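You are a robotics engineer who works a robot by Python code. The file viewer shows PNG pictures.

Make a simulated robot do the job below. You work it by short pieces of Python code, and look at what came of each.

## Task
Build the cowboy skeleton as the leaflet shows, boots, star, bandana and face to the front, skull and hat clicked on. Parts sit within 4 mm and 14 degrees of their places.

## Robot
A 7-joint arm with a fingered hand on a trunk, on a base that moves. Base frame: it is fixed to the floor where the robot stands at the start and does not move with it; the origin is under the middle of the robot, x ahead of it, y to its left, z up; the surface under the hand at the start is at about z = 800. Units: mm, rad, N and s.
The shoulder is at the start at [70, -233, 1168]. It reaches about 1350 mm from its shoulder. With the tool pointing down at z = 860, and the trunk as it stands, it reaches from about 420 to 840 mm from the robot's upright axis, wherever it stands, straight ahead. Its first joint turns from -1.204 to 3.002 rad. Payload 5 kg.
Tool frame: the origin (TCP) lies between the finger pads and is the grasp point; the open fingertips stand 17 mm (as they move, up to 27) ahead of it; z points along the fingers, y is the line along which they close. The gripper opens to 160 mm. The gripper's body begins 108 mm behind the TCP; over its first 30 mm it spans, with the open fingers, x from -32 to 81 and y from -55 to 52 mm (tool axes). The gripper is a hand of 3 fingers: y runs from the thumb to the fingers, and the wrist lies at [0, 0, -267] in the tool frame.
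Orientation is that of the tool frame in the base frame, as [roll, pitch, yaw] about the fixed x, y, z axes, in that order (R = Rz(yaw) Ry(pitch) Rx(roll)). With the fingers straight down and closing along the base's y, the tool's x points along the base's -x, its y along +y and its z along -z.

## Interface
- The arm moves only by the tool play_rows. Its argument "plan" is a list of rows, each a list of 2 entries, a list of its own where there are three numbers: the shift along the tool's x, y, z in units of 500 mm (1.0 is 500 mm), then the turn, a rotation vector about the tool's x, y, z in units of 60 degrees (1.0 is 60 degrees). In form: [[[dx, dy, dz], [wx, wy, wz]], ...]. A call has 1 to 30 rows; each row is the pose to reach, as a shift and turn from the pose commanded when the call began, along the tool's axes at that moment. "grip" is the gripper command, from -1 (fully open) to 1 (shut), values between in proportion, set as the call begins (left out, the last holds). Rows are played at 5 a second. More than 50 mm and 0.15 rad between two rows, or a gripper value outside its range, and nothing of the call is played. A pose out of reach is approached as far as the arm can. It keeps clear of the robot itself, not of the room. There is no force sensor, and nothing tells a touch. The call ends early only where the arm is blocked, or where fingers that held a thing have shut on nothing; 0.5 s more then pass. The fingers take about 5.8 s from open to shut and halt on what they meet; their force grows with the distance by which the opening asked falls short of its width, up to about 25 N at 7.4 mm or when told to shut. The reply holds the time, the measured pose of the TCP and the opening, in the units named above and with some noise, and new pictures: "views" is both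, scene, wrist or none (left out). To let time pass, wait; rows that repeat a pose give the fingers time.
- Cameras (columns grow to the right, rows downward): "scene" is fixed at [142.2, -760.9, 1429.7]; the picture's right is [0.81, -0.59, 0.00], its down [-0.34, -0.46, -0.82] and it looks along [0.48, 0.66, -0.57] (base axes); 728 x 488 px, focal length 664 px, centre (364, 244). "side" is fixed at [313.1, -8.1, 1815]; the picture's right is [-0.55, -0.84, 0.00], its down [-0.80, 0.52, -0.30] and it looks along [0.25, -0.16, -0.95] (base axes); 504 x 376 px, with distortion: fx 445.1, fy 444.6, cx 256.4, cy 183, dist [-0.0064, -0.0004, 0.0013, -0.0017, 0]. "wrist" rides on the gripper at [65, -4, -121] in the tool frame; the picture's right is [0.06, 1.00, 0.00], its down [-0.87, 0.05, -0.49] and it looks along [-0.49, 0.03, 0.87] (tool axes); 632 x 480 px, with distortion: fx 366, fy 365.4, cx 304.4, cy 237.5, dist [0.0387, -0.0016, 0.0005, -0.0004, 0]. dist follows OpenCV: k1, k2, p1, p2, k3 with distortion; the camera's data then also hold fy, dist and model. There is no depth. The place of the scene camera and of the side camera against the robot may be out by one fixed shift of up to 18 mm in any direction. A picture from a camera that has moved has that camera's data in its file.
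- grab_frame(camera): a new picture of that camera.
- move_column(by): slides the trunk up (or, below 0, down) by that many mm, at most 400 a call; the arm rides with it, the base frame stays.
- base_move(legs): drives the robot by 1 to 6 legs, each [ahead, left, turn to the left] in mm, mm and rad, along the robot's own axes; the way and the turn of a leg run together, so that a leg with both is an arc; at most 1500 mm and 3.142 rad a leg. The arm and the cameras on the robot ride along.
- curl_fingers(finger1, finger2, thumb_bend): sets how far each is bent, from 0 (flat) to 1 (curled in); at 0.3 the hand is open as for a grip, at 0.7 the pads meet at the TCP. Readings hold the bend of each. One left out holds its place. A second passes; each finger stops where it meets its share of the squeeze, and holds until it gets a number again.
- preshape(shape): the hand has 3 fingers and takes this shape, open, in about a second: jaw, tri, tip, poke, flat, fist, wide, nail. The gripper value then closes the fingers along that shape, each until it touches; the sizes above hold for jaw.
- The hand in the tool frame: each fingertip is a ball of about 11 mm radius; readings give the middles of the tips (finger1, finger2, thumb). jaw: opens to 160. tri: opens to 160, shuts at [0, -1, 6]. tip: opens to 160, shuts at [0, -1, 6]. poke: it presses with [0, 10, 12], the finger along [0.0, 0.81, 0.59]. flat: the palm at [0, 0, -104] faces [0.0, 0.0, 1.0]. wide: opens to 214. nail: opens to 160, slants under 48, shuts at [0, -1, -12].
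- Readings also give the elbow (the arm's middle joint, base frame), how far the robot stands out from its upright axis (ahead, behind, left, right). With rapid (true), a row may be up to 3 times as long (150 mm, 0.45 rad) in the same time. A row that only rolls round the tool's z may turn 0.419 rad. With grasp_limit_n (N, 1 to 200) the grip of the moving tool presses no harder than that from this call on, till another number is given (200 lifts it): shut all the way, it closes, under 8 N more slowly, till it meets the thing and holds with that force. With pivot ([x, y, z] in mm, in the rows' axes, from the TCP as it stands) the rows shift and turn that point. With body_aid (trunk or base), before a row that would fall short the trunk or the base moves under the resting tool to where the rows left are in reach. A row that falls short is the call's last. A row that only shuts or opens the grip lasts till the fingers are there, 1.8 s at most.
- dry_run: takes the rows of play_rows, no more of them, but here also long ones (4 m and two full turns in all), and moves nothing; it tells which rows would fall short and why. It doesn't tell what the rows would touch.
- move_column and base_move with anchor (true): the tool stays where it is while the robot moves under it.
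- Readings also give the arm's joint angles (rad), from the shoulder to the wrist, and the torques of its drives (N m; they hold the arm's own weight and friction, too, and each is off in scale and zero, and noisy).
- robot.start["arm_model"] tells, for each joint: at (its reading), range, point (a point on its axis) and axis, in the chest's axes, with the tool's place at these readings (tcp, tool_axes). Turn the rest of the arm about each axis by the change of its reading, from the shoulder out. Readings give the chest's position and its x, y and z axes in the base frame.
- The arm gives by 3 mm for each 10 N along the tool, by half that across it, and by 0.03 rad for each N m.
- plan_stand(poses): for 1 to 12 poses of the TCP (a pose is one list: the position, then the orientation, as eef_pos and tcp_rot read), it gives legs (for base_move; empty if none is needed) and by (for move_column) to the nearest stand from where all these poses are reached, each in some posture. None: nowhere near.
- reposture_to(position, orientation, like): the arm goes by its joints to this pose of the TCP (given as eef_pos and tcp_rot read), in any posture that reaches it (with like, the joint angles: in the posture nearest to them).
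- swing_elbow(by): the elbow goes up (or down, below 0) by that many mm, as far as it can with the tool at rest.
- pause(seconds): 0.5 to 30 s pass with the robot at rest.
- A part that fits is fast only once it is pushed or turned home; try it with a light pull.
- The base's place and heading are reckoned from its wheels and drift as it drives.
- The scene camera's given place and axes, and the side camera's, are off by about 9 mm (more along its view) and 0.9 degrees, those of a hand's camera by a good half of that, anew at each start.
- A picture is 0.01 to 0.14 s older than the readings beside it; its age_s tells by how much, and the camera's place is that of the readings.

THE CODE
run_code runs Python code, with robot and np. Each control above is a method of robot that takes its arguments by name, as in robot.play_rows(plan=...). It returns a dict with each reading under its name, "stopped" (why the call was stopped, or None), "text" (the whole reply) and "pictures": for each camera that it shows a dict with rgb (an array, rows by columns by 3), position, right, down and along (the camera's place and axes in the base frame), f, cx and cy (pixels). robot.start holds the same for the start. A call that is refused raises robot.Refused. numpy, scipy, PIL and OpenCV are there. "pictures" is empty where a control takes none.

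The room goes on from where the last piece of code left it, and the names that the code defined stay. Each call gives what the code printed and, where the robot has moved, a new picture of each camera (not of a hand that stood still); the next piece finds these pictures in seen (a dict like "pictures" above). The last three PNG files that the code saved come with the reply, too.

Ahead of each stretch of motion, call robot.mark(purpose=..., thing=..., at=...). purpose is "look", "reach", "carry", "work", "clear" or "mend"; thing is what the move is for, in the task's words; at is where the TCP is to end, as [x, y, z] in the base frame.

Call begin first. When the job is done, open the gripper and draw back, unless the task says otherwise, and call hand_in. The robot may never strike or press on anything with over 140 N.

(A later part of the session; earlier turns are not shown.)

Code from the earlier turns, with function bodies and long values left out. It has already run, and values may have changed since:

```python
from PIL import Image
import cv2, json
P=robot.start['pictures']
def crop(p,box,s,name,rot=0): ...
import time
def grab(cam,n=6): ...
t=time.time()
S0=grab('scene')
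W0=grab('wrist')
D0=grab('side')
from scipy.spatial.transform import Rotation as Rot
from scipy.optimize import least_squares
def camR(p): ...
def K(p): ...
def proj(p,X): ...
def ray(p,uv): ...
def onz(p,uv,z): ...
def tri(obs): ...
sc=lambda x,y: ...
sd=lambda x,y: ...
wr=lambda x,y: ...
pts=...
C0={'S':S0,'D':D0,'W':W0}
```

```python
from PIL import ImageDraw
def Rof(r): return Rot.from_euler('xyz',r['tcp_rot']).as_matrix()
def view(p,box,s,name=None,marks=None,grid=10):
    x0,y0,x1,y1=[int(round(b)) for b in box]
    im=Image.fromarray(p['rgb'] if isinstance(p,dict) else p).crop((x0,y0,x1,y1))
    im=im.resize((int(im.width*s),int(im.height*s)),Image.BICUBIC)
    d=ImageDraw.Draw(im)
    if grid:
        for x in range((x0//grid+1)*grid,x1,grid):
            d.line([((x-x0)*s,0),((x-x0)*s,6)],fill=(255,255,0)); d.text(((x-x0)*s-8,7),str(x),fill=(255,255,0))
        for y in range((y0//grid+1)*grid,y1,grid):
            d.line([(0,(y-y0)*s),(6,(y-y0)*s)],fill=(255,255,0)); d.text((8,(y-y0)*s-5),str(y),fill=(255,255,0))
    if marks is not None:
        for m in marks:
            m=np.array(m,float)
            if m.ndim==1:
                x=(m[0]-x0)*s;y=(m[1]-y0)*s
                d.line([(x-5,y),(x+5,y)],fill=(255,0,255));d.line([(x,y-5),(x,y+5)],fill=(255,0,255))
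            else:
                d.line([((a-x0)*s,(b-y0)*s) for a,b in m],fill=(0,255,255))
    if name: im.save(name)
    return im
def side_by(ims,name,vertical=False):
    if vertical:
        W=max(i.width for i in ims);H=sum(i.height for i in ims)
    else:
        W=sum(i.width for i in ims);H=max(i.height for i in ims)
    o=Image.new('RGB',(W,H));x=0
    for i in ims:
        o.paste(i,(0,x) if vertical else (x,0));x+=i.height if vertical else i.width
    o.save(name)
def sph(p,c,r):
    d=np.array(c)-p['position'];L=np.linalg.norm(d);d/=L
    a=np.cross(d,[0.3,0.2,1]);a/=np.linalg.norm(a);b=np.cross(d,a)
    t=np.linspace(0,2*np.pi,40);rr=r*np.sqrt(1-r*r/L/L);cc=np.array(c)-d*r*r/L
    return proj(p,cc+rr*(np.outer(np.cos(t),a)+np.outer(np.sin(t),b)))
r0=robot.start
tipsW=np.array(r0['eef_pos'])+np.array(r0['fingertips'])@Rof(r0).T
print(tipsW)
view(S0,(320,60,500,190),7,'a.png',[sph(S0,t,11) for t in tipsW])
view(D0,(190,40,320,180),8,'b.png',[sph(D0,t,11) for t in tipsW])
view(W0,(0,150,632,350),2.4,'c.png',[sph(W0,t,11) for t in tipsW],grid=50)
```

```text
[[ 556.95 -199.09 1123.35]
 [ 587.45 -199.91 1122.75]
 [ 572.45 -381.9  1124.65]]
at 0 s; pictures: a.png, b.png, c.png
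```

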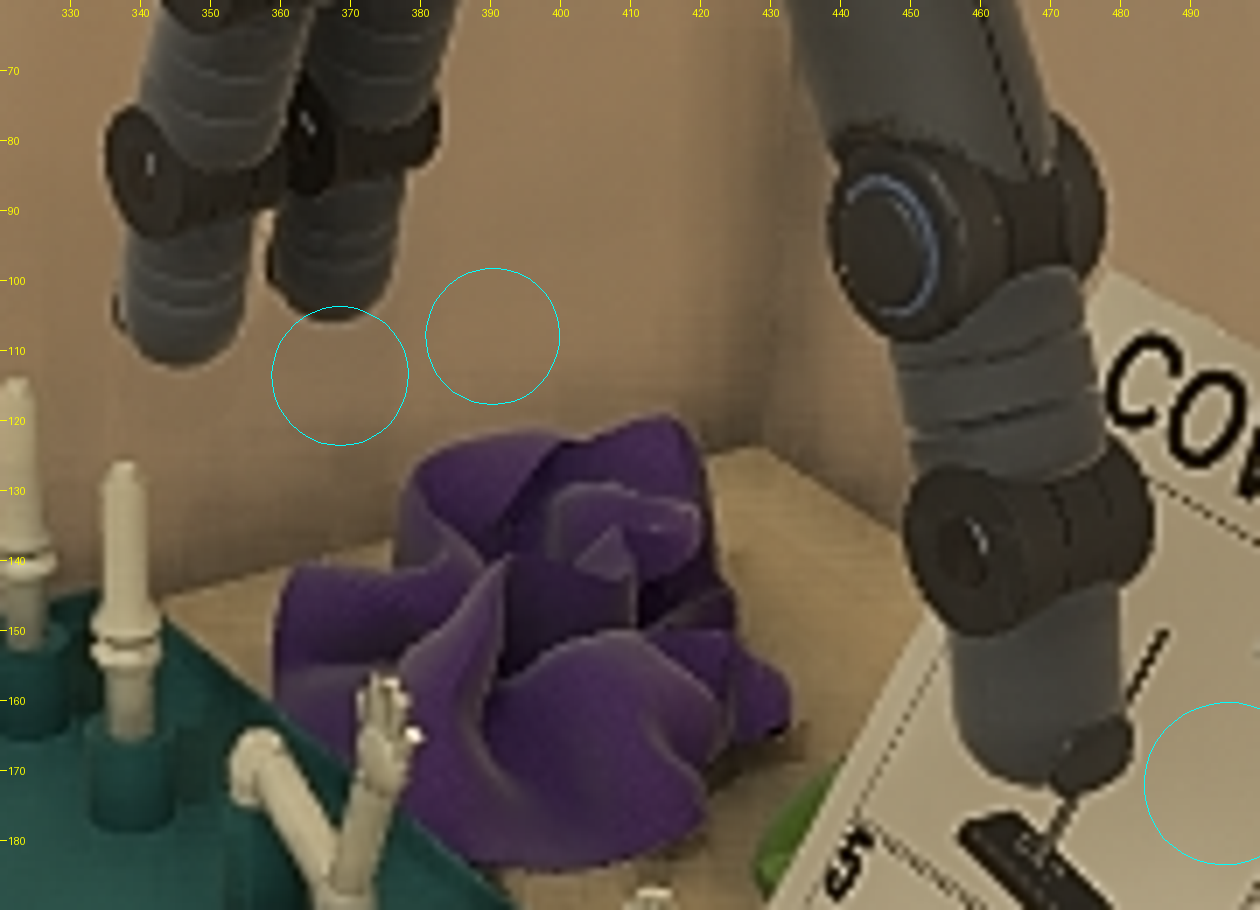

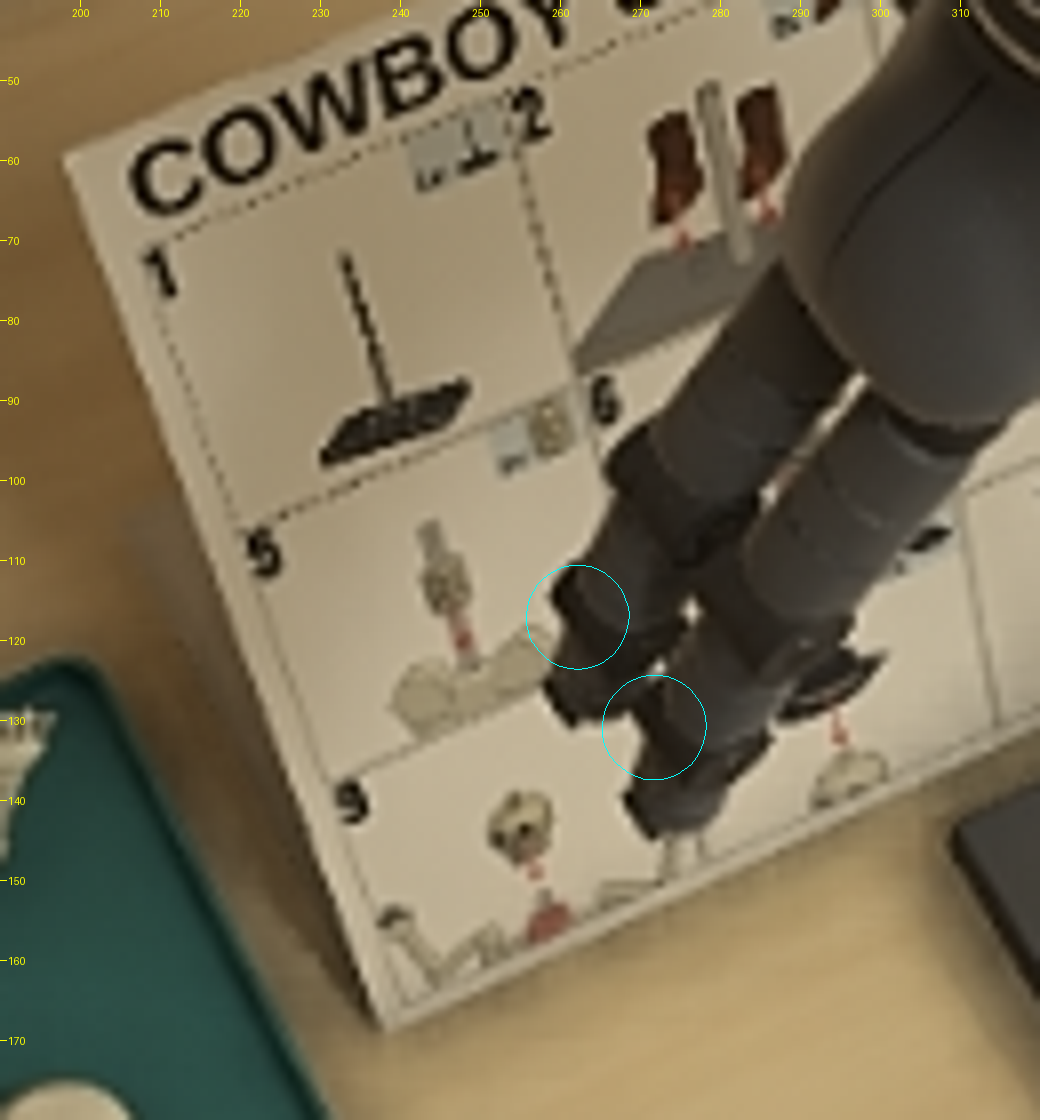

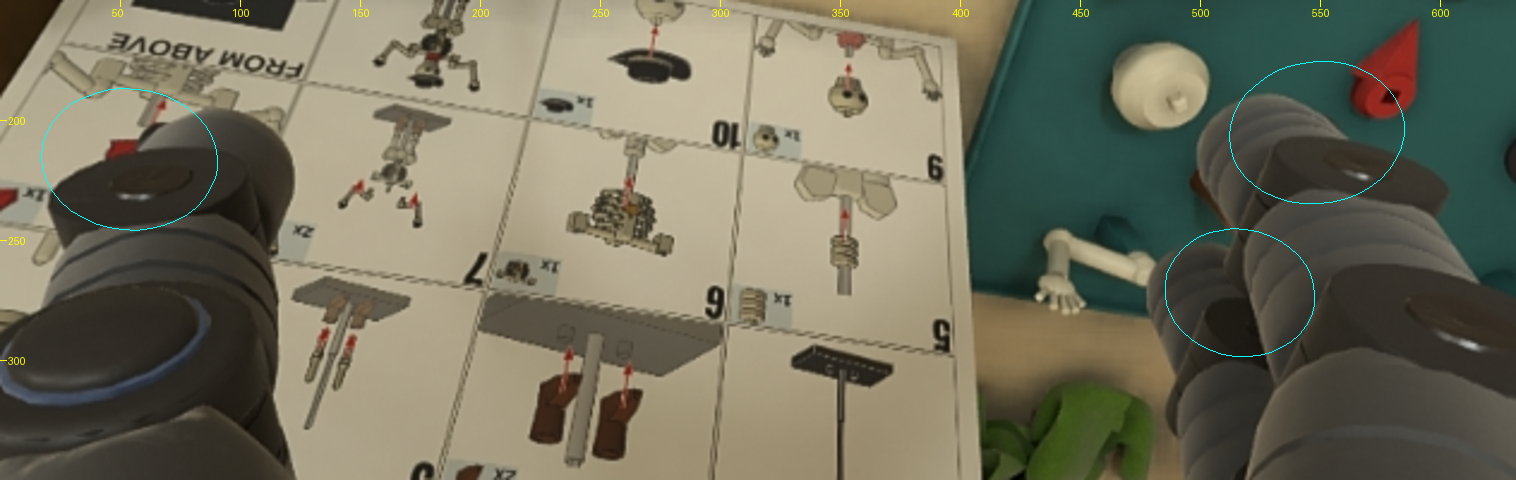

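```python
sd2=lambda x,y:(295+x/10,80+y/10)
sc2=lambda x,y:(350+x/5,225+y/5)
wr2=lambda x,y:(30+x/5,y/5)
pts.update({
'rodtop':{'S':sc2(562,82),'D':sd2(838,200),'W':wr2(105,492)},
'pegL':{'S':sc2(403,835),'D':sd2(487,708),'W':wr2(900,328)},
'pegR':{'S':sc2(539,985),'D':sd2(675,620),'W':wr2(645,277)},
'cBL':{'S':sc2(452,634),'D':sd2(147,632),'W':wr2(1155,638)},
'cFL':{'S':sc2(63,815),'D':sd2(392,1050),'W':wr2(1213,57)},
'cBR':{'S':sc2(904,1100),'W':wr2(412,512)},
'collar':{'S':sc2(503,612),'D':sd2(668,510),'W':wr2(617,345)},
'lfBL':{'S':sc2(157,277),'D':(238.3,169),'W':(398.6,166.6)},
'lfTL':{'D':(197.8,59.4),'W':(414.3,427.1)},
})
# views: name -> (picture, kind, tcp position, tcp rotation)
R0=Rof(r0);p0=np.array(r0['eef_pos'])
mountR=R0.T@camR(W0); mountP=R0.T@(W0['position']-p0)
print(mountP,mountR.T)
V={'S':S0,'D':D0,'W':W0}
S0['kind']='S';D0['kind']='D';W0['kind']='W'
CAL=np.zeros(21)
def fix(p,cal=None,dpose=None):
    cal=CAL if cal is None else cal
    i={'S':0,'D':7,'W':14}[p['kind']];c=cal[i:i+7]
    R=camR(p);q=dict(p)
    pos=p['position']+R@c[:3];R=R@Rot.from_rotvec(c[3:6]).as_matrix()
    if dpose is not None:
        pos=pos+dpose[:3];R=Rot.from_rotvec(dpose[3:]).as_matrix()@R
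    q['position']=pos;q['right'],q['down'],q['along']=R.T
    q['f']=p['f']*(1+c[6]);q['fy']=p.get('fy',p['f'])*(1+c[6])
    return q
known=[('S',tipsW[0],(345.5,102.5),1),('S',tipsW[1],(367.3,96.3),1),('S',tipsW[2],(468,160.3),1),
('D',tipsW[0],(274.5,137.5),1),('D',tipsW[1],(264.5,124),1)]
edges=[('W',tipsW[2],(122.3,225)),('W',tipsW[2],(95,195.8)),('W',tipsW[0],(499,214)),('W',tipsW[0],(528,189)),('W',tipsW[1],(478.2,271)),('W',tipsW[1],(503,251.5))]
def BA(fs=0.003,verbose=True):
    global CAL,LM,DP
    names=[k for k in pts if len(pts[k])>1]
    wv=[k for k in V if V[k]['kind']=='W']
    X0=np.array([tri([(fix(V[c]),uv) for c,uv in pts[k].items()])[0] for k in names])
    obs={c:([i for i,k in enumerate(names) if c in pts[k]],np.array([pts[k][c] for k in names if c in pts[k]])) for c in V}
    sig=np.array([12,12,20,.012,.012,.012,fs]*2+[4,4,10,.007,.007,.007,fs])
    def res(x):
        cal=x[:21];dp=x[21:21+6*len(wv)].reshape(-1,6);X=x[21+6*len(wv):].reshape(-1,3)
        F={c:fix(V[c],cal,dp[wv.index(c)] if c in wv else None) for c in V}
        o=[cal/sig,(dp/np.array([.3,.3,.3,.0012,.0012,.0012])).ravel()]
        for c,(idx,uv) in obs.items():
            if idx: o.append(((proj(F[c],X[idx])-uv)/0.5).ravel())
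        for c,Xk,uv,s in known: o.append((proj(F[c],Xk)-uv)/s)
        for c,Xk,uv in edges:
            oo,d=ray(F[c],uv);o.append([(np.linalg.norm(np.cross(Xk-oo,d))-11)/0.6])
        return np.concatenate(o)
    s=least_squares(res,np.concatenate([CAL,np.zeros(6*len(wv)),X0.ravel()]),x_scale='jac',loss='soft_l1',f_scale=2)
    CAL=s.x[:21];DP=dict(zip(wv,s.x[21:21+6*len(wv)].reshape(-1,6)));LM=dict(zip(names,s.x[21+6*len(wv):].reshape(-1,3)))
    sdv=np.sqrt(np.diag(np.linalg.inv(s.jac.T@s.jac)))
    sc_=np.array([1,1,1,57.3,57.3,57.3,100])
    print('cost',s.cost,len(s.fun)-len(s.x));print(CAL.reshape(3,7)*sc_);print('sd',sdv[:21].reshape(3,7)*sc_)
    sl=sdv[21+6*len(wv):].reshape(-1,3)
    if verbose:
        for i,k in enumerate(names): print(k,LM[k],sl[i],{c:float(round(np.linalg.norm(proj(fix(V[c],None,DP.get(c)),LM[k])-uv),1)) for c,uv in pts[k].items()})
BA()
BA(0.03,False)
BA(0.003,False)
```

```text
[  66.8    -3.51 -120.2 ] [[ 0.06  1.   -0.  ]
 [-0.87  0.06 -0.49]
 [-0.49  0.03  0.87]]
cost 15.86634205443314 67
[[ 18.21   0.26  -7.34  -1.04   0.57   0.13  -0.01]
 [ -3.95 -16.02   6.88  -0.27   0.05  -0.57   0.03]
 [ -3.41  -3.05 -16.05  -0.31  -0.16  -0.33  -0.07]]
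sd [[3.68 3.79 5.95 0.3  0.29 0.26 0.29]
 [4.41 4.74 5.65 0.33 0.31 0.21 0.3 ]
 [1.1  1.   1.01 0.32 0.28 0.19 0.29]]
ribL [544.18 -21.99 858.22] [1.86 2.38 3.43] {'S': 0.1, 'D': 0.2, 'W': 0.0}
ribC [563.3  -63.41 857.54] [1.85 2.1  3.35] {'S': 0.2, 'D': 0.1, 'W': 0.1}
ribR [ 582.14 -106.08  858.43] [1.84 1.83 3.25] {'S': 0.2, 'D': 0.1, 'W': 0.1}
spine [584.51  74.93 826.63] [2.32 3.26 4.07] {'S': 0.1, 'D': 0.1, 'W': 0.0}
band [654.88  66.26 813.7 ] [2.68 3.32 4.32] {'S': 0.1, 'D': 0.1, 'W': 0.1}
bandtip [615.78  70.2  802.01] [2.55 3.34 4.39] {'S': 0.3, 'D': 0.2, 'W': 0.3}
skull [650.72 -65.68 855.81] [2.25 2.24 3.58] {'S': 0.5, 'D': 0.5, 'W': 0.6}
pelvis [555.44 160.12 828.29] [2.56 3.94 4.49] {'S': 0.1, 'D': 0.2}
boot1 [554.69 234.01 843.67] [2.71 4.58 4.72] {'S': 0.0, 'D': 0.0}
boot2 [716.01  -2.76 844.55] [2.88 2.8  3.99] {'S': 0.2, 'D': 0.2}
leg1 [777.77 193.57 901.14] [3.69 4.34 4.5 ] {'S': 0.1, 'D': 0.1}
leg2 [771.42 133.99 901.35] [3.43 3.78 4.19] {'S': 0.2, 'D': 0.3}
sh1 [762.04  62.61 852.72] [3.33 3.31 4.3 ] {'S': 0.0, 'D': 0.0}
sh2 [750.96 -51.04 852.5 ] [2.98 2.53 3.86] {'S': 0.1, 'D': 0.2}
rodtop [ 535.   -421.61 1067.15] [0.8  0.92 1.21] {'S': 0.3, 'D': 0.4, 'W': 0.3}
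pegL [ 536.37 -396.49  833.02] [1.79 1.52 3.17] {'S': 0.2, 'D': 0.4, 'W': 0.0}
pegR [ 530.95 -448.34  833.76] [1.83 1.77 3.2 ] {'S': 0.2, 'D': 0.3, 'W': 0.1}
cBL [ 599.91 -344.05  819.35] [1.96 1.48 3.36] {'S': 0.1, 'D': 0.3, 'W': 0.2}
cFL [ 483.14 -332.82  817.9 ] [1.82 1.34 3.32] {'S': 0.1, 'D': 0.4, 'W': 0.2}
cBR [ 584.21 -512.38  819.29] [2.08 2.33 3.43] {'S': 0.2, 'W': 0.2}
collar [ 533.77 -421.47  927.32] [1.35 1.31 2.27] {'S': 0.8, 'D': 0.5, 'W': 0.3}
lfBL [ 641.32 -167.29  802.96] [2.29 1.77 3.81] {'S': 0.3, 'D': 0.4, 'W': 0.1}
lfTL [ 793.85 -181.4  1061.32] [2.61 1.29 2.2 ] {'D': 0.3, 'W': 0.1}
cost 15.55282354426193 67
[[ 19.11   1.29  -6.73  -0.95   0.5    0.14  -0.  ]
 [ -5.44 -15.65   3.34  -0.25   0.16  -0.58   0.4 ]
 [ -3.33  -3.1  -15.06  -0.33  -0.19  -0.33  -0.64]]
sd [[ 3.85  4.4  11.31  0.36  0.3   0.26  1.41]
 [ 5.07  4.88 14.04  0.34  0.36  0.21  1.73]
 [ 1.15  1.    1.88  0.32  0.3   0.19  0.96]]
cost 15.866342054022994 67
[[ 18.21   0.26  -7.34  -1.04   0.57   0.13  -0.01]
 [ -3.95 -16.02   6.88  -0.27   0.05  -0.57   0.03]
 [ -3.41  -3.05 -16.05  -0.31  -0.16  -0.33  -0.07]]
sd [[3.68 3.79 5.95 0.3  0.29 0.26 0.29]
 [4.41 4.74 5.65 0.33 0.31 0.21 0.3 ]
 [1.1  1.   1.01 0.32 0.28 0.19 0.29]]
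at 0 s; pictures: none, as the robot has not moved
```

```python
S,D,W=fix(S0),fix(D0),fix(W0)
BL,TL=LM['lfBL'],LM['lfTL']
BR=onz(S,(380+705/3.5,90+1392/3.5),803);print('BR',BR)
ex=(BR-BL)/np.linalg.norm(BR-BL);ey=(BL-TL);H=np.linalg.norm(ey);ey/=H;Wd=np.linalg.norm(BR-BL);print(ex,ey,H,Wd,ex@ey)
def rect(p,o,ex,ey,w,h,s):
    u,v=np.meshgrid((np.arange(int(w*s))+.5)/s,(np.arange(int(h*s))+.5)/s)
    X=np.array(o)+u.reshape(-1,1)*np.array(ex)+v.reshape(-1,1)*np.array(ey)
    uv=(proj(p,X)-0.5).astype(np.float32).reshape(u.shape+(2,))
    return cv2.remap(p['rgb'],uv[...,0],uv[...,1],cv2.INTER_CUBIC)
o=TL+ex*Wd*0.48+ey*H*0.38
side_by([Image.fromarray(rect(S,o,ex,ey,Wd*.52,H*.62,5)),Image.fromarray(rect(W,o,ex,ey,Wd*.52,H*.62,5))],'a.png')
for n,a,b in [('tFL',(168.5,191.5),(98,331)),('tBL',(428,124),(17,112))]:
    print(n,tri([(S,a),(D,b)]))
print('tFR',onz(D,(436,166),800))
for uv in [(52,191),(199,122),(259,239),(102,318)]: print('tray',onz(D,uv,810))
print('hat',tri([(S,sc(600,340)),(D,sd(325,745))]))
for n,a,b in [('el1',sc(1045,445),sd(617,340)),('el2',sc(1228,603),sd(888,213)),('hand1',sc(1073,340),sd(622,275)),('hand2',sc(1265,497),sd(905,143)),('toe1',sc(148,462),sd(432,1200)),('toe2',sc(880,600),sd(776,510))]:
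    print(n,tri([(S,a),(D,b)]))
view(D0,(0,0,504,376),3,'b.png',grid=50)
view(S0,(170,105,425,285),6,'c.png',grid=20)
```

```text
BR [ 597.25 -575.51  803.  ]
[-0.11 -0.99  0.  ] [-0.51  0.05 -0.86] 300.3524546639064 410.5999189719055 0.00771575101260482
tFL (array([493.33, 284.7 , 790.9 ]), [1.2, 1.2])
tBL (array([1074.24,  219.59,  789.8 ]), [2.3, 2.3])
tFR [ 391.52 -575.53  800.  ]
tray [828.92 228.43 810.  ]
tray [ 795.69 -150.52  810.  ]
tray [ 472.08 -117.36  810.  ]
tray [510.62 259.59 810.  ]
hat (array([678.28, 189.28, 822.65]), [1.1, 1.1])
el1 (array([758.43,  20.5 , 830.26]), [0.2, 0.2])
el2 (array([747.2 , -94.6 , 830.37]), [0.6, 0.6])
hand1 (array([758.41,   5.05, 879.36]), [0.4, 0.4])
hand2 (array([ 747.32, -110.18,  879.13]), [0.9, 0.9])
toe1 (array([514.23, 235.07, 805.62]), [0.4, 0.4])
toe2 (array([673.91,   2.38, 807.54]), [0.8, 0.8])
at 0 s; pictures: b.png, c.png
```

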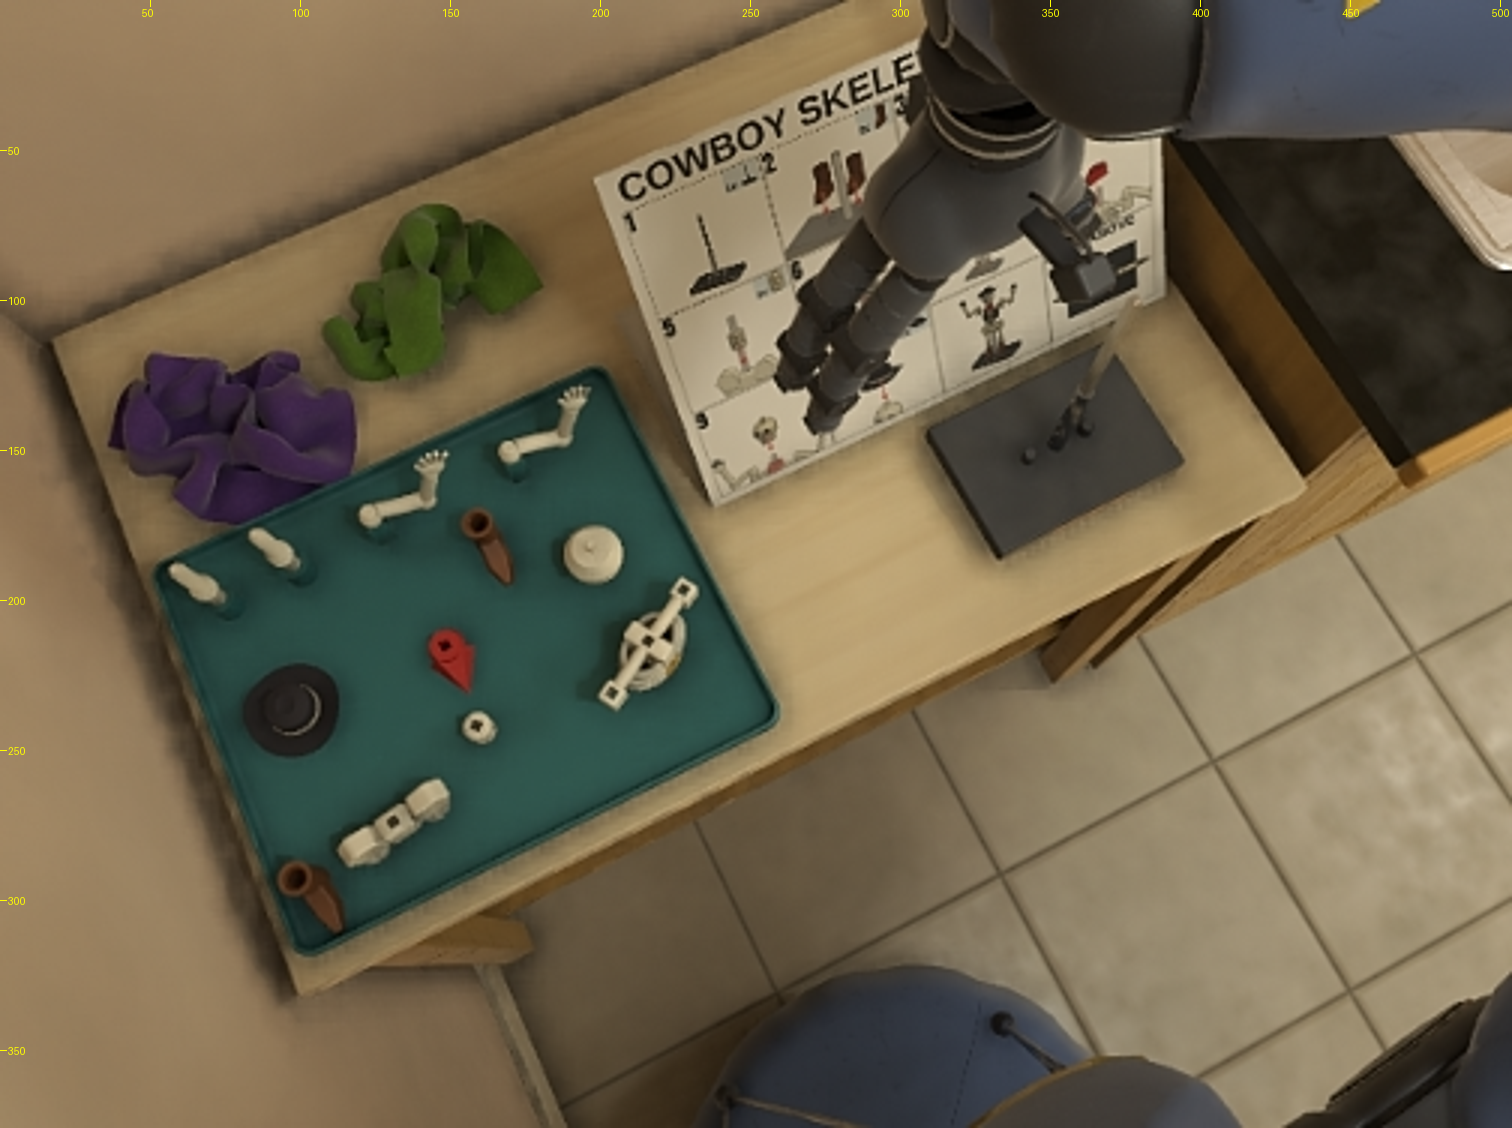

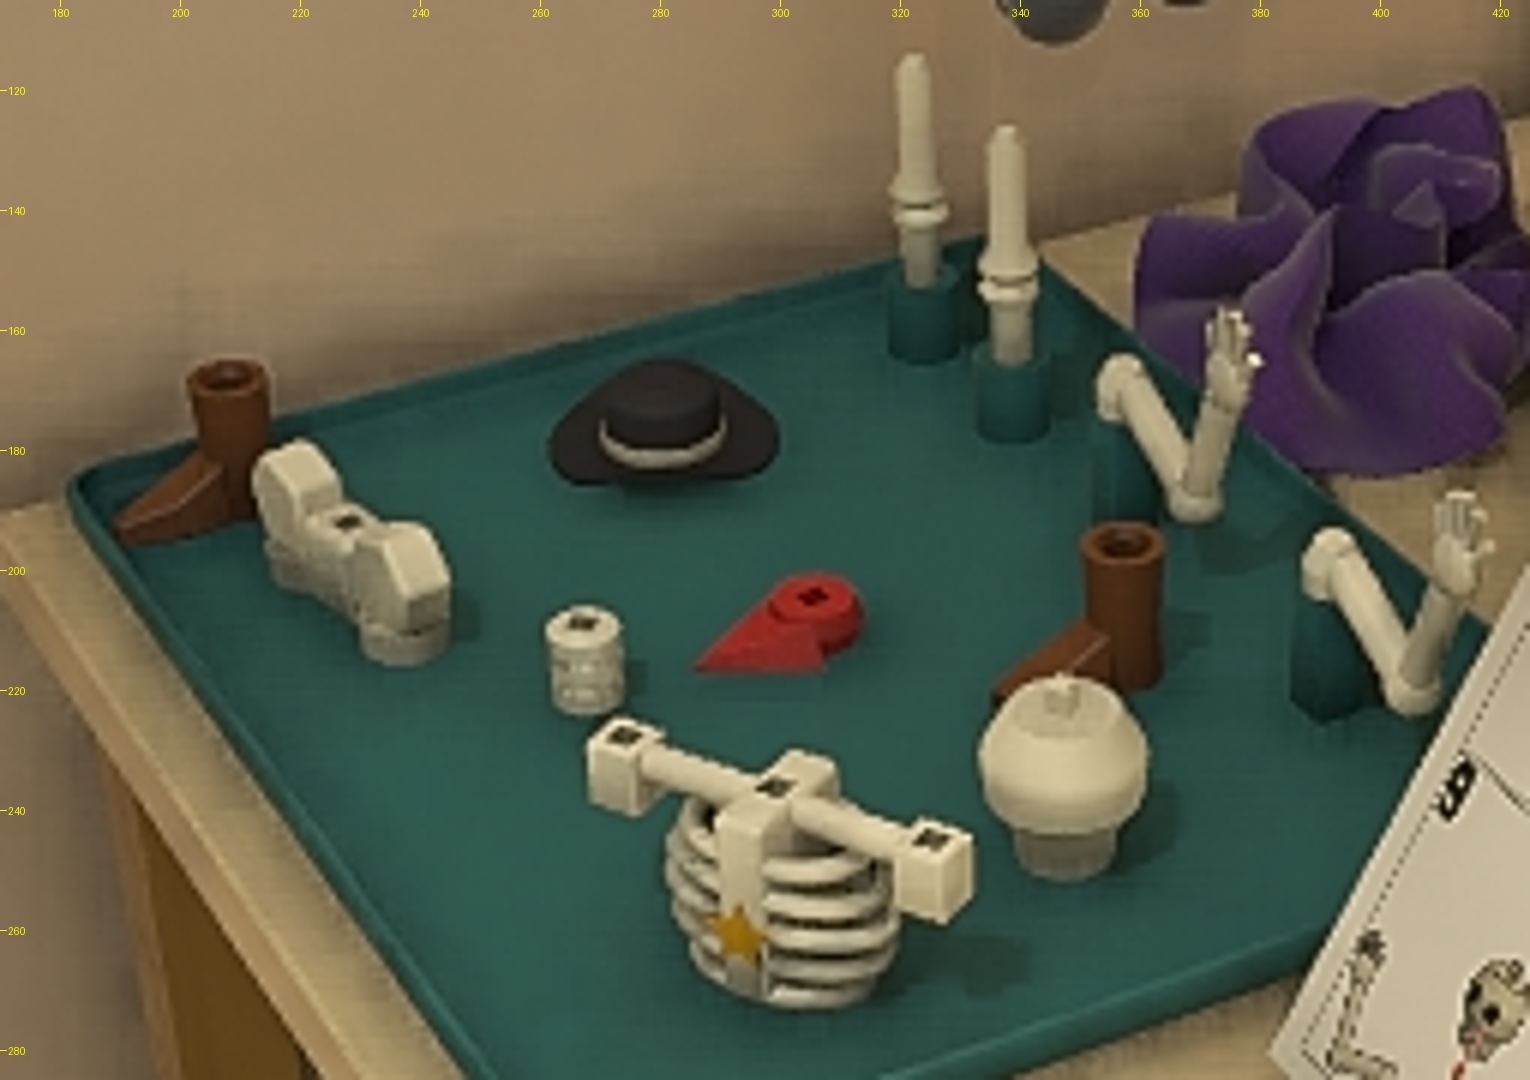

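View /workdir/runs/start0/a.png

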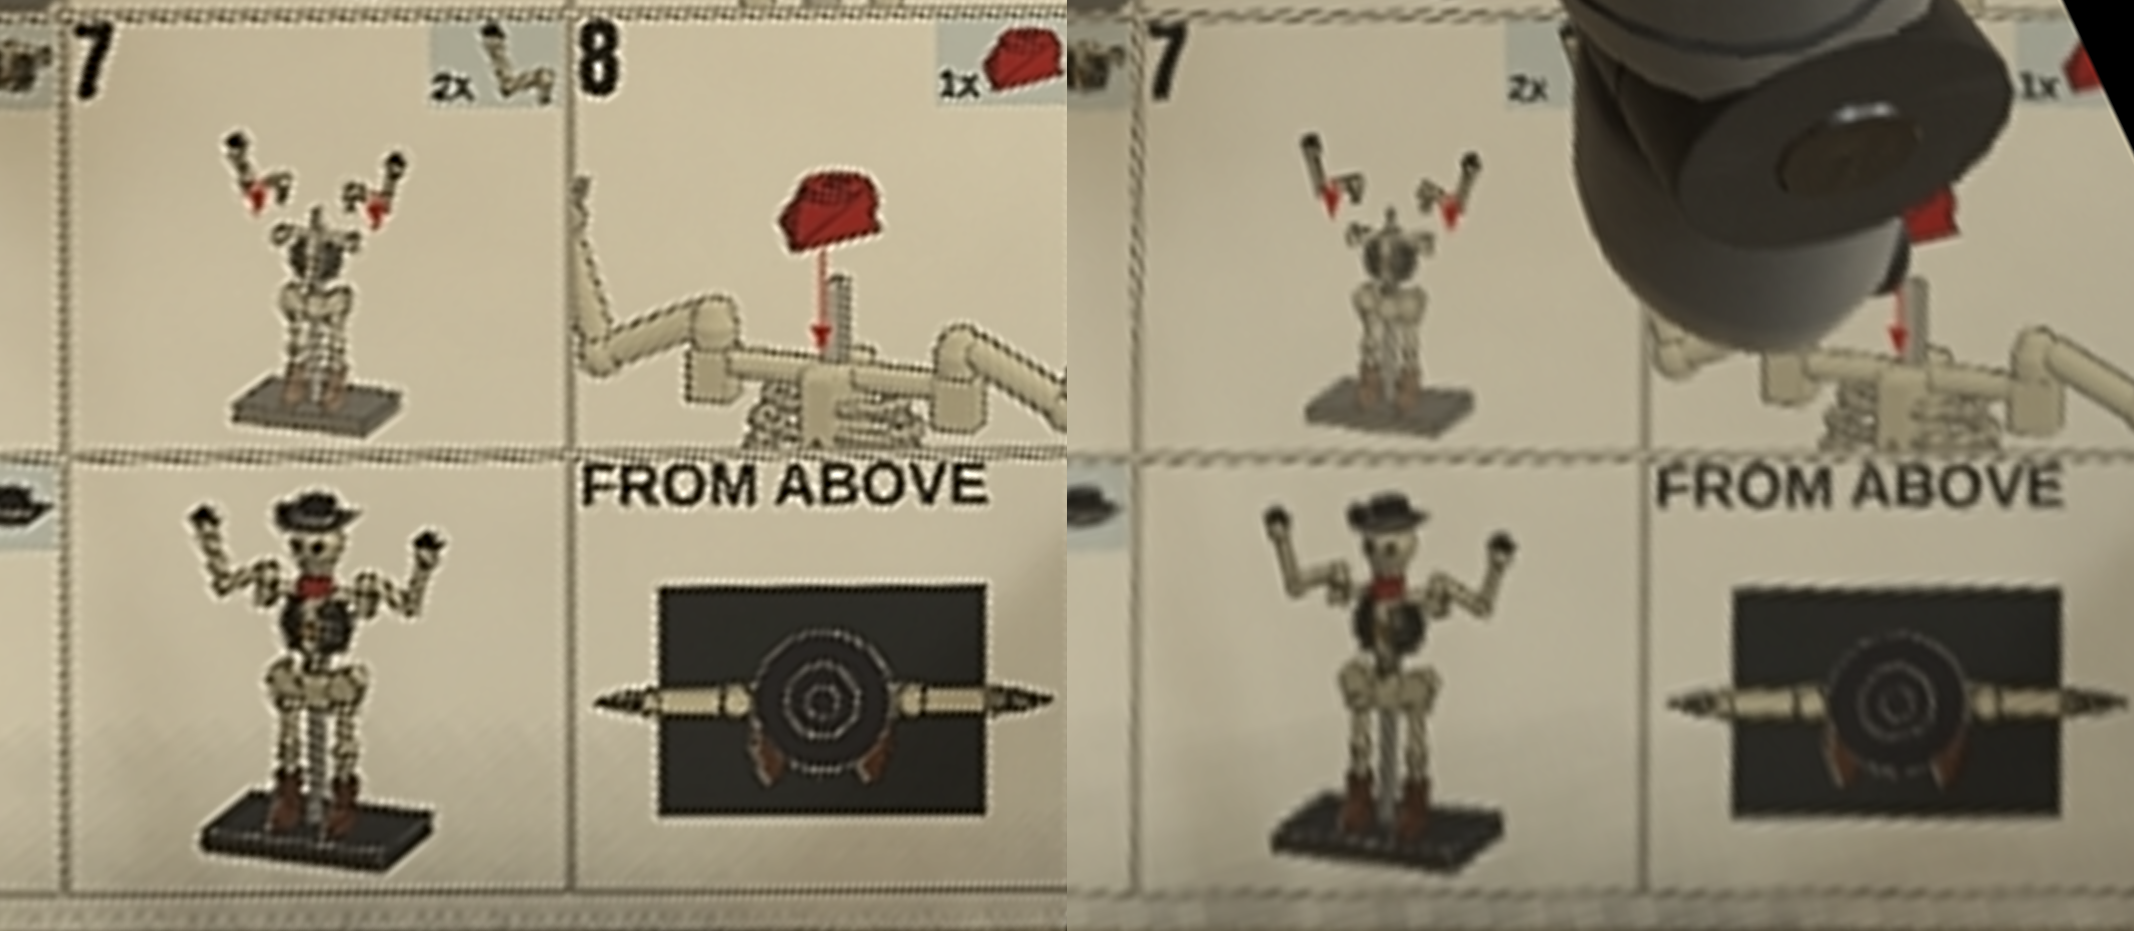

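```python
def onplane(p,uv,o0,n):
    o,d=ray(p,uv);n=np.array(n,float);return o+d*((np.array(o0)-o)@n)/(d@n)
for n,uv,x in [('th tip',(468,160.3),0),('th dip',(467,136.5),0),('th pip',(458,92),0),('f1 tip',(345.5,102.5),15),('f1 dip',(348,82),15),('f1 pip',(355,51),15)]:
    print(n,R0.T@(onplane(S,uv,p0+R0@[x,0,0],R0[:,0])-p0))
view(S0,(320,0,500,180),6,'a.png')
AM=r0['arm_model']
Aat=np.array(AM['at']);Apt=np.array(AM['point']);Aax=np.array(AM['axis']);Aax/=np.linalg.norm(Aax,axis=1)[:,None];Arng=np.array(AM['range'])
chP=np.array(r0['chest position']);chR=np.array(r0['chest axes']).T
def FK(q,chP=chP,chR=chR):
    R=np.eye(3);t=np.zeros(3);P=[];A=[]
    for i in range(7):
        P.append(R@Apt[i]+t);A.append(R@Aax[i])
        Ri=Rot.from_rotvec(Aax[i]*(q[i]-Aat[i])).as_matrix()
        t=R@(Apt[i]-Ri@Apt[i])+t;R=R@Ri
    return chP+chR@(R@np.array(AM['tcp'])+t),chR@R@np.array(AM['tool_axes']).T,chP+np.array(P)@chR.T,np.array(A)@chR.T
print(FK(r0['joint angles'])[:3])
def IK(p,R,q0,dz=0,w=0.02):
    mid=Arng.mean(1);hw=(Arng[:,1]-Arng[:,0])/2
    def f(q):
        pp,RR,_,_=FK(q,chP+[0,0,dz])
        return np.concatenate([(pp-p)/100,Rot.from_matrix(RR@R.T).as_rotvec()*3,w*(q-q0)*0.3,w*2*((q-mid)/hw)**5])
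    s=least_squares(f,np.clip(q0,Arng[:,0]+1e-3,Arng[:,1]-1e-3),bounds=(Arng[:,0],Arng[:,1]))
    return s.x,np.linalg.norm(s.fun[:3])*100,np.linalg.norm(s.fun[3:6])/3
def ori(yawx,tilt):
    # yawx: heading of tool x (deg); tilt>0: fingers lean toward tool +x heading (camera on top); tilt<0: camera below
    a=np.radians(yawx);t=np.radians(tilt);h=np.array([np.cos(a),np.sin(a),0]);up=np.array([0,0,1.])
    z=-up*np.cos(t)+h*np.sin(t);x=h*np.cos(t)+up*np.sin(t)
    return np.array([x,np.cross(z,x),z]).T
q0=np.array(r0['joint angles'])
tests={'boot1 pick':([555,234,835],ori(270,-28)),'bootR place':([531,-448,855],ori(264.5,-28)),
'boot2 pick':([716,-3,835],ori(83,-28)),'bootL place':([536,-396,855],ori(84.5,-28)),
'boot2 pick top':([716,-3,835],ori(263,50)),'bootL place top':([536,-396,855],ori(264.5,50)),
'leg pick front':([771,134,880],ori(0,60)),'leg pick diag':([771,134,880],ori(30,60)),'legR place':([531,-448,915],ori(70,60)),'legL place':([536,-396,915],ori(280,60)),
'legR place under':([531,-448,915],ori(250,-55)),'leg pick under':([771,134,880],ori(210,-55)),'legL place under':([536,-396,915],ori(100,-55))}
for k,(p,R) in tests.items():
    for q7 in (2,-2):
        q,e1,e2=IK(np.array(p),R,np.array([0,1.8,0.4,1.8,-0.5,0.7,q7]))
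        print(k,q,round(e1,1),round(e2,3),FK(q)[2][3].round())
```

```text
th tip [  0.   -92.44   5.24]
th dip [  0.   -87.87 -18.27]
th pip [ -0.   -70.56 -57.04]
f1 tip [15.   91.26  7.14]
f1 dip [ 15.    85.88 -19.04]
f1 pip [ 15.    72.37 -57.92]
(array([ 568.44, -283.5 , 1132.26]), array([[-1.,  0.,  0.],
       [ 0.,  1., -0.],
       [-0., -0., -1.]]), array([[  69.9 , -144.01, 1167.35],
       [  69.9 , -231.91, 1167.3 ],
       [ 103.64, -327.53, 1301.92],
       [ 216.78, -535.27, 1618.15],
       [ 506.87, -262.26, 1467.67],
       [ 568.19, -282.37, 1398.97],
       [ 568.3 , -282.59, 1343.97]]))
boot1 pick [-1.15  2.57  1.04  2.3  -0.42 -0.    0.1 ] 137.8 0.222 [ 524. -511. 1349.]
boot1 pick [-1.15  2.57  1.04  2.3  -0.42 -0.    0.1 ] 137.8 0.222 [ 524. -511. 1349.]
bootR place [-0.17  1.92 -0.12  2.16 -0.78  0.48 -0.73] 0.0 0.0 [ 138. -760. 1349.]
bootR place [-0.15  1.88 -0.09  2.16 -0.84  0.47 -0.75] 0.0 0.0 [ 133. -768. 1328.]
boot2 pick [-1.15  2.57  1.15  2.03 -1.25  0.17  3.  ] 132.1 0.5 [ 524. -509. 1352.]
boot2 pick [-1.15  2.57  1.17  2.1  -1.25  0.14 -3.  ] 130.4 0.512 [ 523. -509. 1353.]
bootL place [-0.94  2.42  0.75  2.3  -1.47  0.09  3.  ] 9.7 0.05 [ 440. -585. 1403.]
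bootL place [-0.91  2.57  0.66  2.39 -1.38  0.04 -3.  ] 19.0 0.098 [ 471. -518. 1439.]
boot2 pick top [-1.15  2.57  1.18  2.09 -1.42  0.14 -0.04] 182.8 0.725 [ 523. -509. 1354.]
boot2 pick top [-1.15  2.57  1.18  2.09 -1.42  0.14 -0.04] 182.8 0.725 [ 523. -509. 1354.]
bootL place top [-0.94  2.57  0.62  2.33 -1.47  0.05  0.01] 31.8 0.231 [ 477. -519. 1429.]
bootL place top [-0.94  2.57  0.62  2.33 -1.47  0.05  0.01] 31.9 0.231 [ 477. -519. 1429.]
leg pick front [ 1.21  0.3  -1.65  2.06  0.69 -1.79  2.54] 0.1 0.0 [ 581. -365.  972.]
leg pick front [-1.15  2.57  0.97  2.27 -0.5  -0.84 -2.02] 128.3 0.397 [ 524. -512. 1346.]
leg pick diag [-1.15  2.57  0.57  2.32  0.56 -0.81  3.  ] 122.5 0.363 [ 523. -521. 1335.]
leg pick diag [-1.15  2.57  0.89  2.22 -0.19 -0.67 -2.51] 82.9 0.154 [ 524. -513. 1344.]
legR place [-0.63  1.21  0.81  2.1  -1.12  0.63  2.41] 0.0 0.0 [ -10. -768. 1014.]
legR place [-0.81  2.57 -0.82  1.95  1.47  0.64 -3.  ] 29.3 0.152 [ 417. -561. 1464.]
legL place [ 0.37 -0.24  0.73  2.51 -1.47 -2.01  3.  ] 108.0 0.436 [ 295. -123.  663.]
legL place [-0.77  2.57  0.57  2.47 -1.47 -0.11 -0.18] 49.7 0.351 [ 428. -521. 1491.]
legR place under [ 0.24  1.99 -0.75  2.15 -0.13  0.71 -0.46] 0.0 0.0 [  48. -756. 1372.]
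legR place under [ 0.39  1.93 -0.81  2.15 -0.26  0.7  -0.5 ] 0.0 0.0 [  29. -767. 1336.]
leg pick under [-1.15  2.57  0.93  2.21 -0.29 -0.61  0.7 ] 81.5 0.159 [ 524. -512. 1345.]
leg pick under [-1.15  2.57  0.93  2.21 -0.29 -0.61  0.7 ] 81.4 0.159 [ 524. -512. 1345.]
legL place under [-0.78  2.57  0.59  2.47 -1.47 -0.08  2.96] 39.7 0.281 [ 431. -520. 1489.]
legL place under [-0.83  2.57  0.61  2.51 -1.47 -0.12 -3.  ] 41.9 0.385 [ 447. -520. 1470.]
at 0 s; pictures: a.png
```

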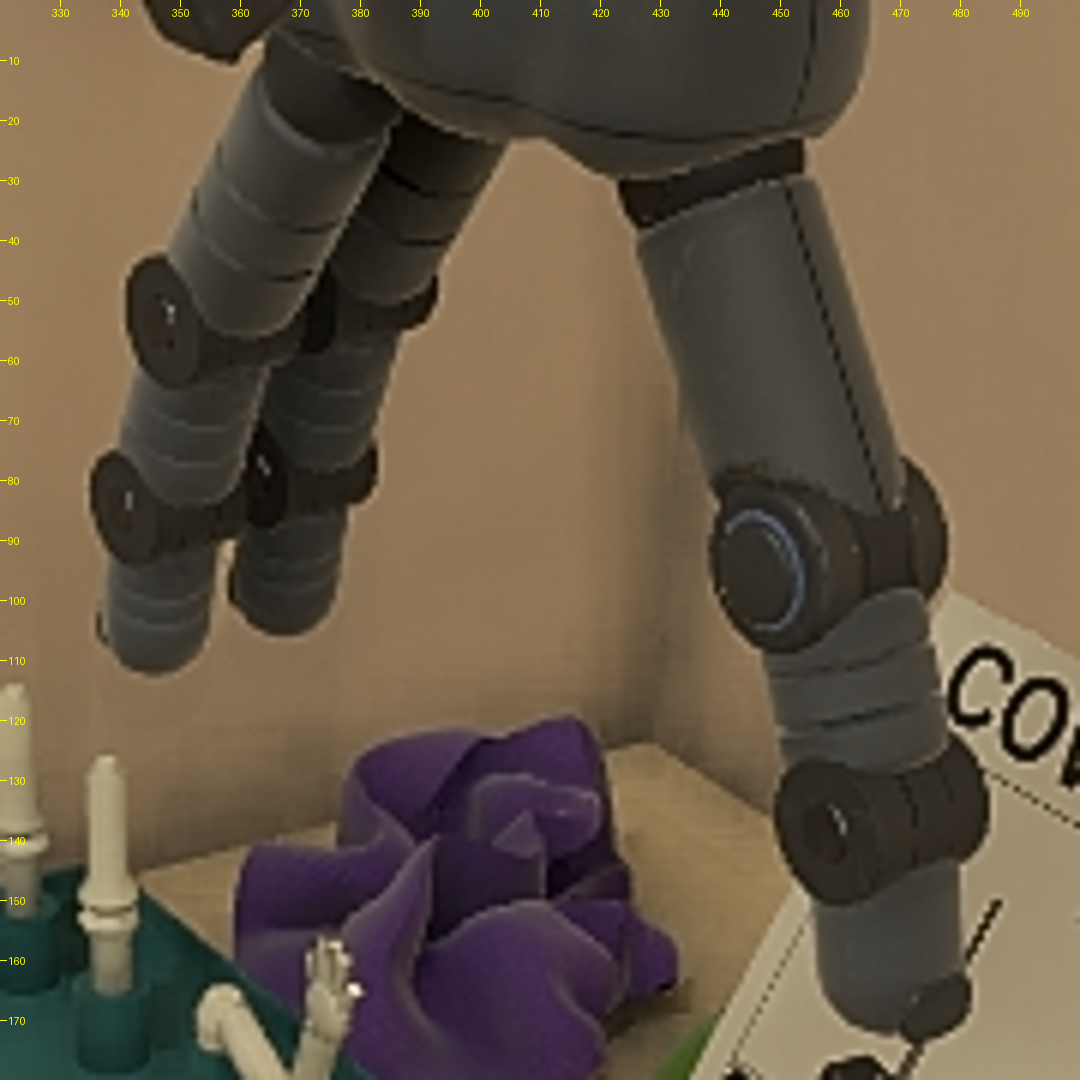

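```python
def skew(a): return np.array([[0,-a[2],a[1]],[a[2],0,-a[0]],[-a[1],a[0],0]])
KS=[skew(a) for a in Aax];KS2=[k@k for k in KS];Atcp=np.array(AM['tcp']);ATR=np.array(AM['tool_axes']).T
def FKb(Q,ch,yaw=0):
    n=len(Q);R=np.tile(Rot.from_euler('z',yaw).as_matrix(),(n,1,1));t=np.tile(np.array(ch,float),(n,1));P=[];A=[]
    for i in range(7):
        P.append(R@Apt[i]+t);A.append(R@Aax[i])
        a=(Q[:,i]-Aat[i])[:,None,None];Ri=np.eye(3)+np.sin(a)*KS[i]+(1-np.cos(a))*KS2[i]
        t=np.einsum('nij,nj->ni',R,Apt[i]-Ri@Apt[i])+t;R=R@Ri
    return R@Atcp+t,R@ATR,np.stack(P,1),np.stack(A,1)
def IKb(p,R,Q,ch,yaw=0,it=60,m=0.02):
    Q=Q.copy()
    for k in range(it):
        pp,RR,P,A=FKb(Q,ch,yaw)
        e=np.concatenate([(p-pp)/300,Rot.from_matrix(R@RR.transpose(0,2,1)).as_rotvec()],1)
        J=np.concatenate([np.cross(A,pp[:,None]-P)/300,A],2).transpose(0,2,1)
        for _ in range(2):
            dq=np.einsum('nji,nj->ni',J,np.linalg.solve(J@J.transpose(0,2,1)+0.003*np.eye(6),e[...,None])[...,0])
            sat=((Q<=Arng[:,0]+m+1e-6)&(dq<0))|((Q>=Arng[:,1]-m-1e-6)&(dq>0))
            J=J*(~sat)[:,None,:]
        dq*=np.minimum(1,0.4/(np.abs(dq).max(1,keepdims=True)+1e-9))
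        Q=np.clip(Q+dq,Arng[:,0]+m,Arng[:,1]-m)
    return Q,np.linalg.norm(e,axis=1),P
rng=np.random.default_rng(0)
QR=rng.uniform(Arng[:,0],Arng[:,1],(150,7))
def margin(Q): return np.minimum(Q-Arng[:,0],Arng[:,1]-Q).min(1)
def best(p,R,ch,yaw=0):
    Q,e,P=IKb(np.array(p,float),R,QR,ch,yaw)
    ok=(e<2e-3)&(P[:,3,2]>950)
    if not ok.any(): return None
    m=np.where(ok,margin(Q),-1);i=m.argmax();return m[i],Q[i],P[i,3],ok.sum()
t=time.time()
for k,(p,R) in tests.items():
    print(k)
    for dz in (0,190,370):
        b=best(p,R,[3,-4,1167+dz])
        print('   ',dz,None if b is None else (round(b[0],2),b[1],b[2].round(),b[3]))
print(time.time()-t)
```

```text
boot1 pick
    0 (np.float64(0.44), array([ 1.63,  0.28, -1.67,  2.08, -0.99, -0.09,  0.2 ]), array([ 619., -353., 1199.]), np.int64(34))
    190 (np.float64(0.57), array([ 1.38,  0.27, -1.82,  1.95, -0.84, -0.29, -0.05]), array([ 610., -348., 1249.]), np.int64(36))
    370 (np.float64(0.67), array([ 1.02,  0.28, -1.73,  1.7 , -0.79, -0.4 , -0.43]), array([ 537., -354., 1250.]), np.int64(62))
bootR place
    0 (np.float64(0.36), array([-0.17,  1.72,  0.06,  2.15, -1.06,  0.43, -0.79]), array([ 121., -787., 1250.]), np.int64(81))
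    190 (np.float64(0.49), array([ 0.99,  1.48, -1.37,  2.02, -0.97,  0.2 , -0.97]), array([ 149., -788., 1318.]), np.int64(86))
    370 (np.float64(0.71), array([ 0.79,  1.32, -1.46,  1.8 , -0.75,  0.13, -1.12]), array([ 199., -767., 1419.]), np.int64(63))
boot2 pick
    0 (np.float64(0.02), array([ 2.21, -0.25, -2.54,  1.68, -0.95,  0.67, -2.98]), array([ 522.,  -74., 1464.]), np.int64(8))
    190 None
    370 None
bootL place
    0 None
    190 None
    370 (np.float64(0.03), array([-0.06,  0.48, -0.31,  1.98, -0.01, -1.98,  0.43]), array([  77., -483., 1035.]), np.int64(28))
boot2 pick top
    0 None
    190 None
    370 None
bootL place top
    0 None
    190 None
    370 None
leg pick front
    0 (np.float64(0.21), array([ 1.23,  0.3 , -1.67,  2.06,  0.74, -1.8 ,  2.52]), array([ 585., -362.,  982.]), np.int64(20))
    190 (np.float64(0.42), array([ 1.04,  0.3 , -1.57,  1.88, -0.66, -1.58, -2.48]), array([ 542., -365., 1082.]), np.int64(53))
    370 (np.float64(0.45), array([ 1.17,  0.17, -2.12,  1.63, -0.13, -1.42, -2.47]), array([ 577., -295., 1303.]), np.int64(84))
leg pick diag
    0 (np.float64(0.38), array([ 1.46,  0.51, -1.65,  2.14, -0.7 , -1.  , -2.53]), array([ 575., -473., 1111.]), np.int64(15))
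    190 (np.float64(0.49), array([ 0.64,  0.49, -1.2 ,  1.98, -0.02, -0.98,  2.51]), array([ 390., -466.,  959.]), np.int64(44))
    370 (np.float64(0.74), array([ 0.31,  0.34, -0.99,  1.7 ,  0.15, -0.68,  2.09]), array([ 255., -393., 1032.]), np.int64(77))
legR place
    0 (np.float64(0.41), array([-0.74,  1.24,  0.86,  2.1 , -1.05,  0.64,  2.43]), array([ -15., -774., 1040.]), np.int64(44))
    190 (np.float64(0.54), array([ 1.41,  1.66, -2.  ,  1.98, -0.35,  0.64,  2.34]), array([  54., -795., 1348.]), np.int64(54))
    370 (np.float64(0.81), array([-0.27,  1.23, -0.28,  1.71, -0.65,  0.58,  1.99]), array([  51., -758., 1339.]), np.int64(37))
legL place
    0 None
    190 None
    370 (np.float64(0.04), array([-0.08, -0.36,  0.02,  1.91,  1.43, -0.22,  1.24]), array([  69.,  -35., 1011.]), np.int64(38))
legR place under
    0 (np.float64(0.39), array([ 2.27,  1.84, -2.18,  2.13, -1.04,  0.6 , -0.68]), array([  -7., -783., 1077.]), np.int64(81))
    190 (np.float64(0.53), array([-0.62,  1.24,  0.39,  1.99, -0.92,  0.47, -0.95]), array([   2., -769., 1204.]), np.int64(85))
    370 (np.float64(0.76), array([-0.26,  1.26, -0.3 ,  1.75, -0.66,  0.49, -1.11]), array([  58., -765., 1356.]), np.int64(63))
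leg pick under
    0 (np.float64(0.41), array([ 1.27,  0.47, -1.35,  2.1 , -1.06, -0.97,  0.67]), array([ 568., -454., 1027.]), np.int64(25))
    190 (np.float64(0.54), array([ 0.66,  0.46, -1.12,  1.97, -0.29, -1.05, -0.43]), array([ 402., -454.,  962.]), np.int64(31))
    370 (np.float64(0.8), array([ 0.86,  0.46, -1.69,  1.71,  0.18, -0.82, -0.39]), array([ 460., -452., 1197.]), np.int64(68))
legL place under
    0 None
    190 None
    370 (np.float64(0.02), array([-0.05, -0.38,  0.05,  1.95,  1.45, -0.3 , -1.97]), array([  81.,  -28., 1014.]), np.int64(19))
2.4693543910980225
at 0 s; pictures: none, as the robot has not moved
```

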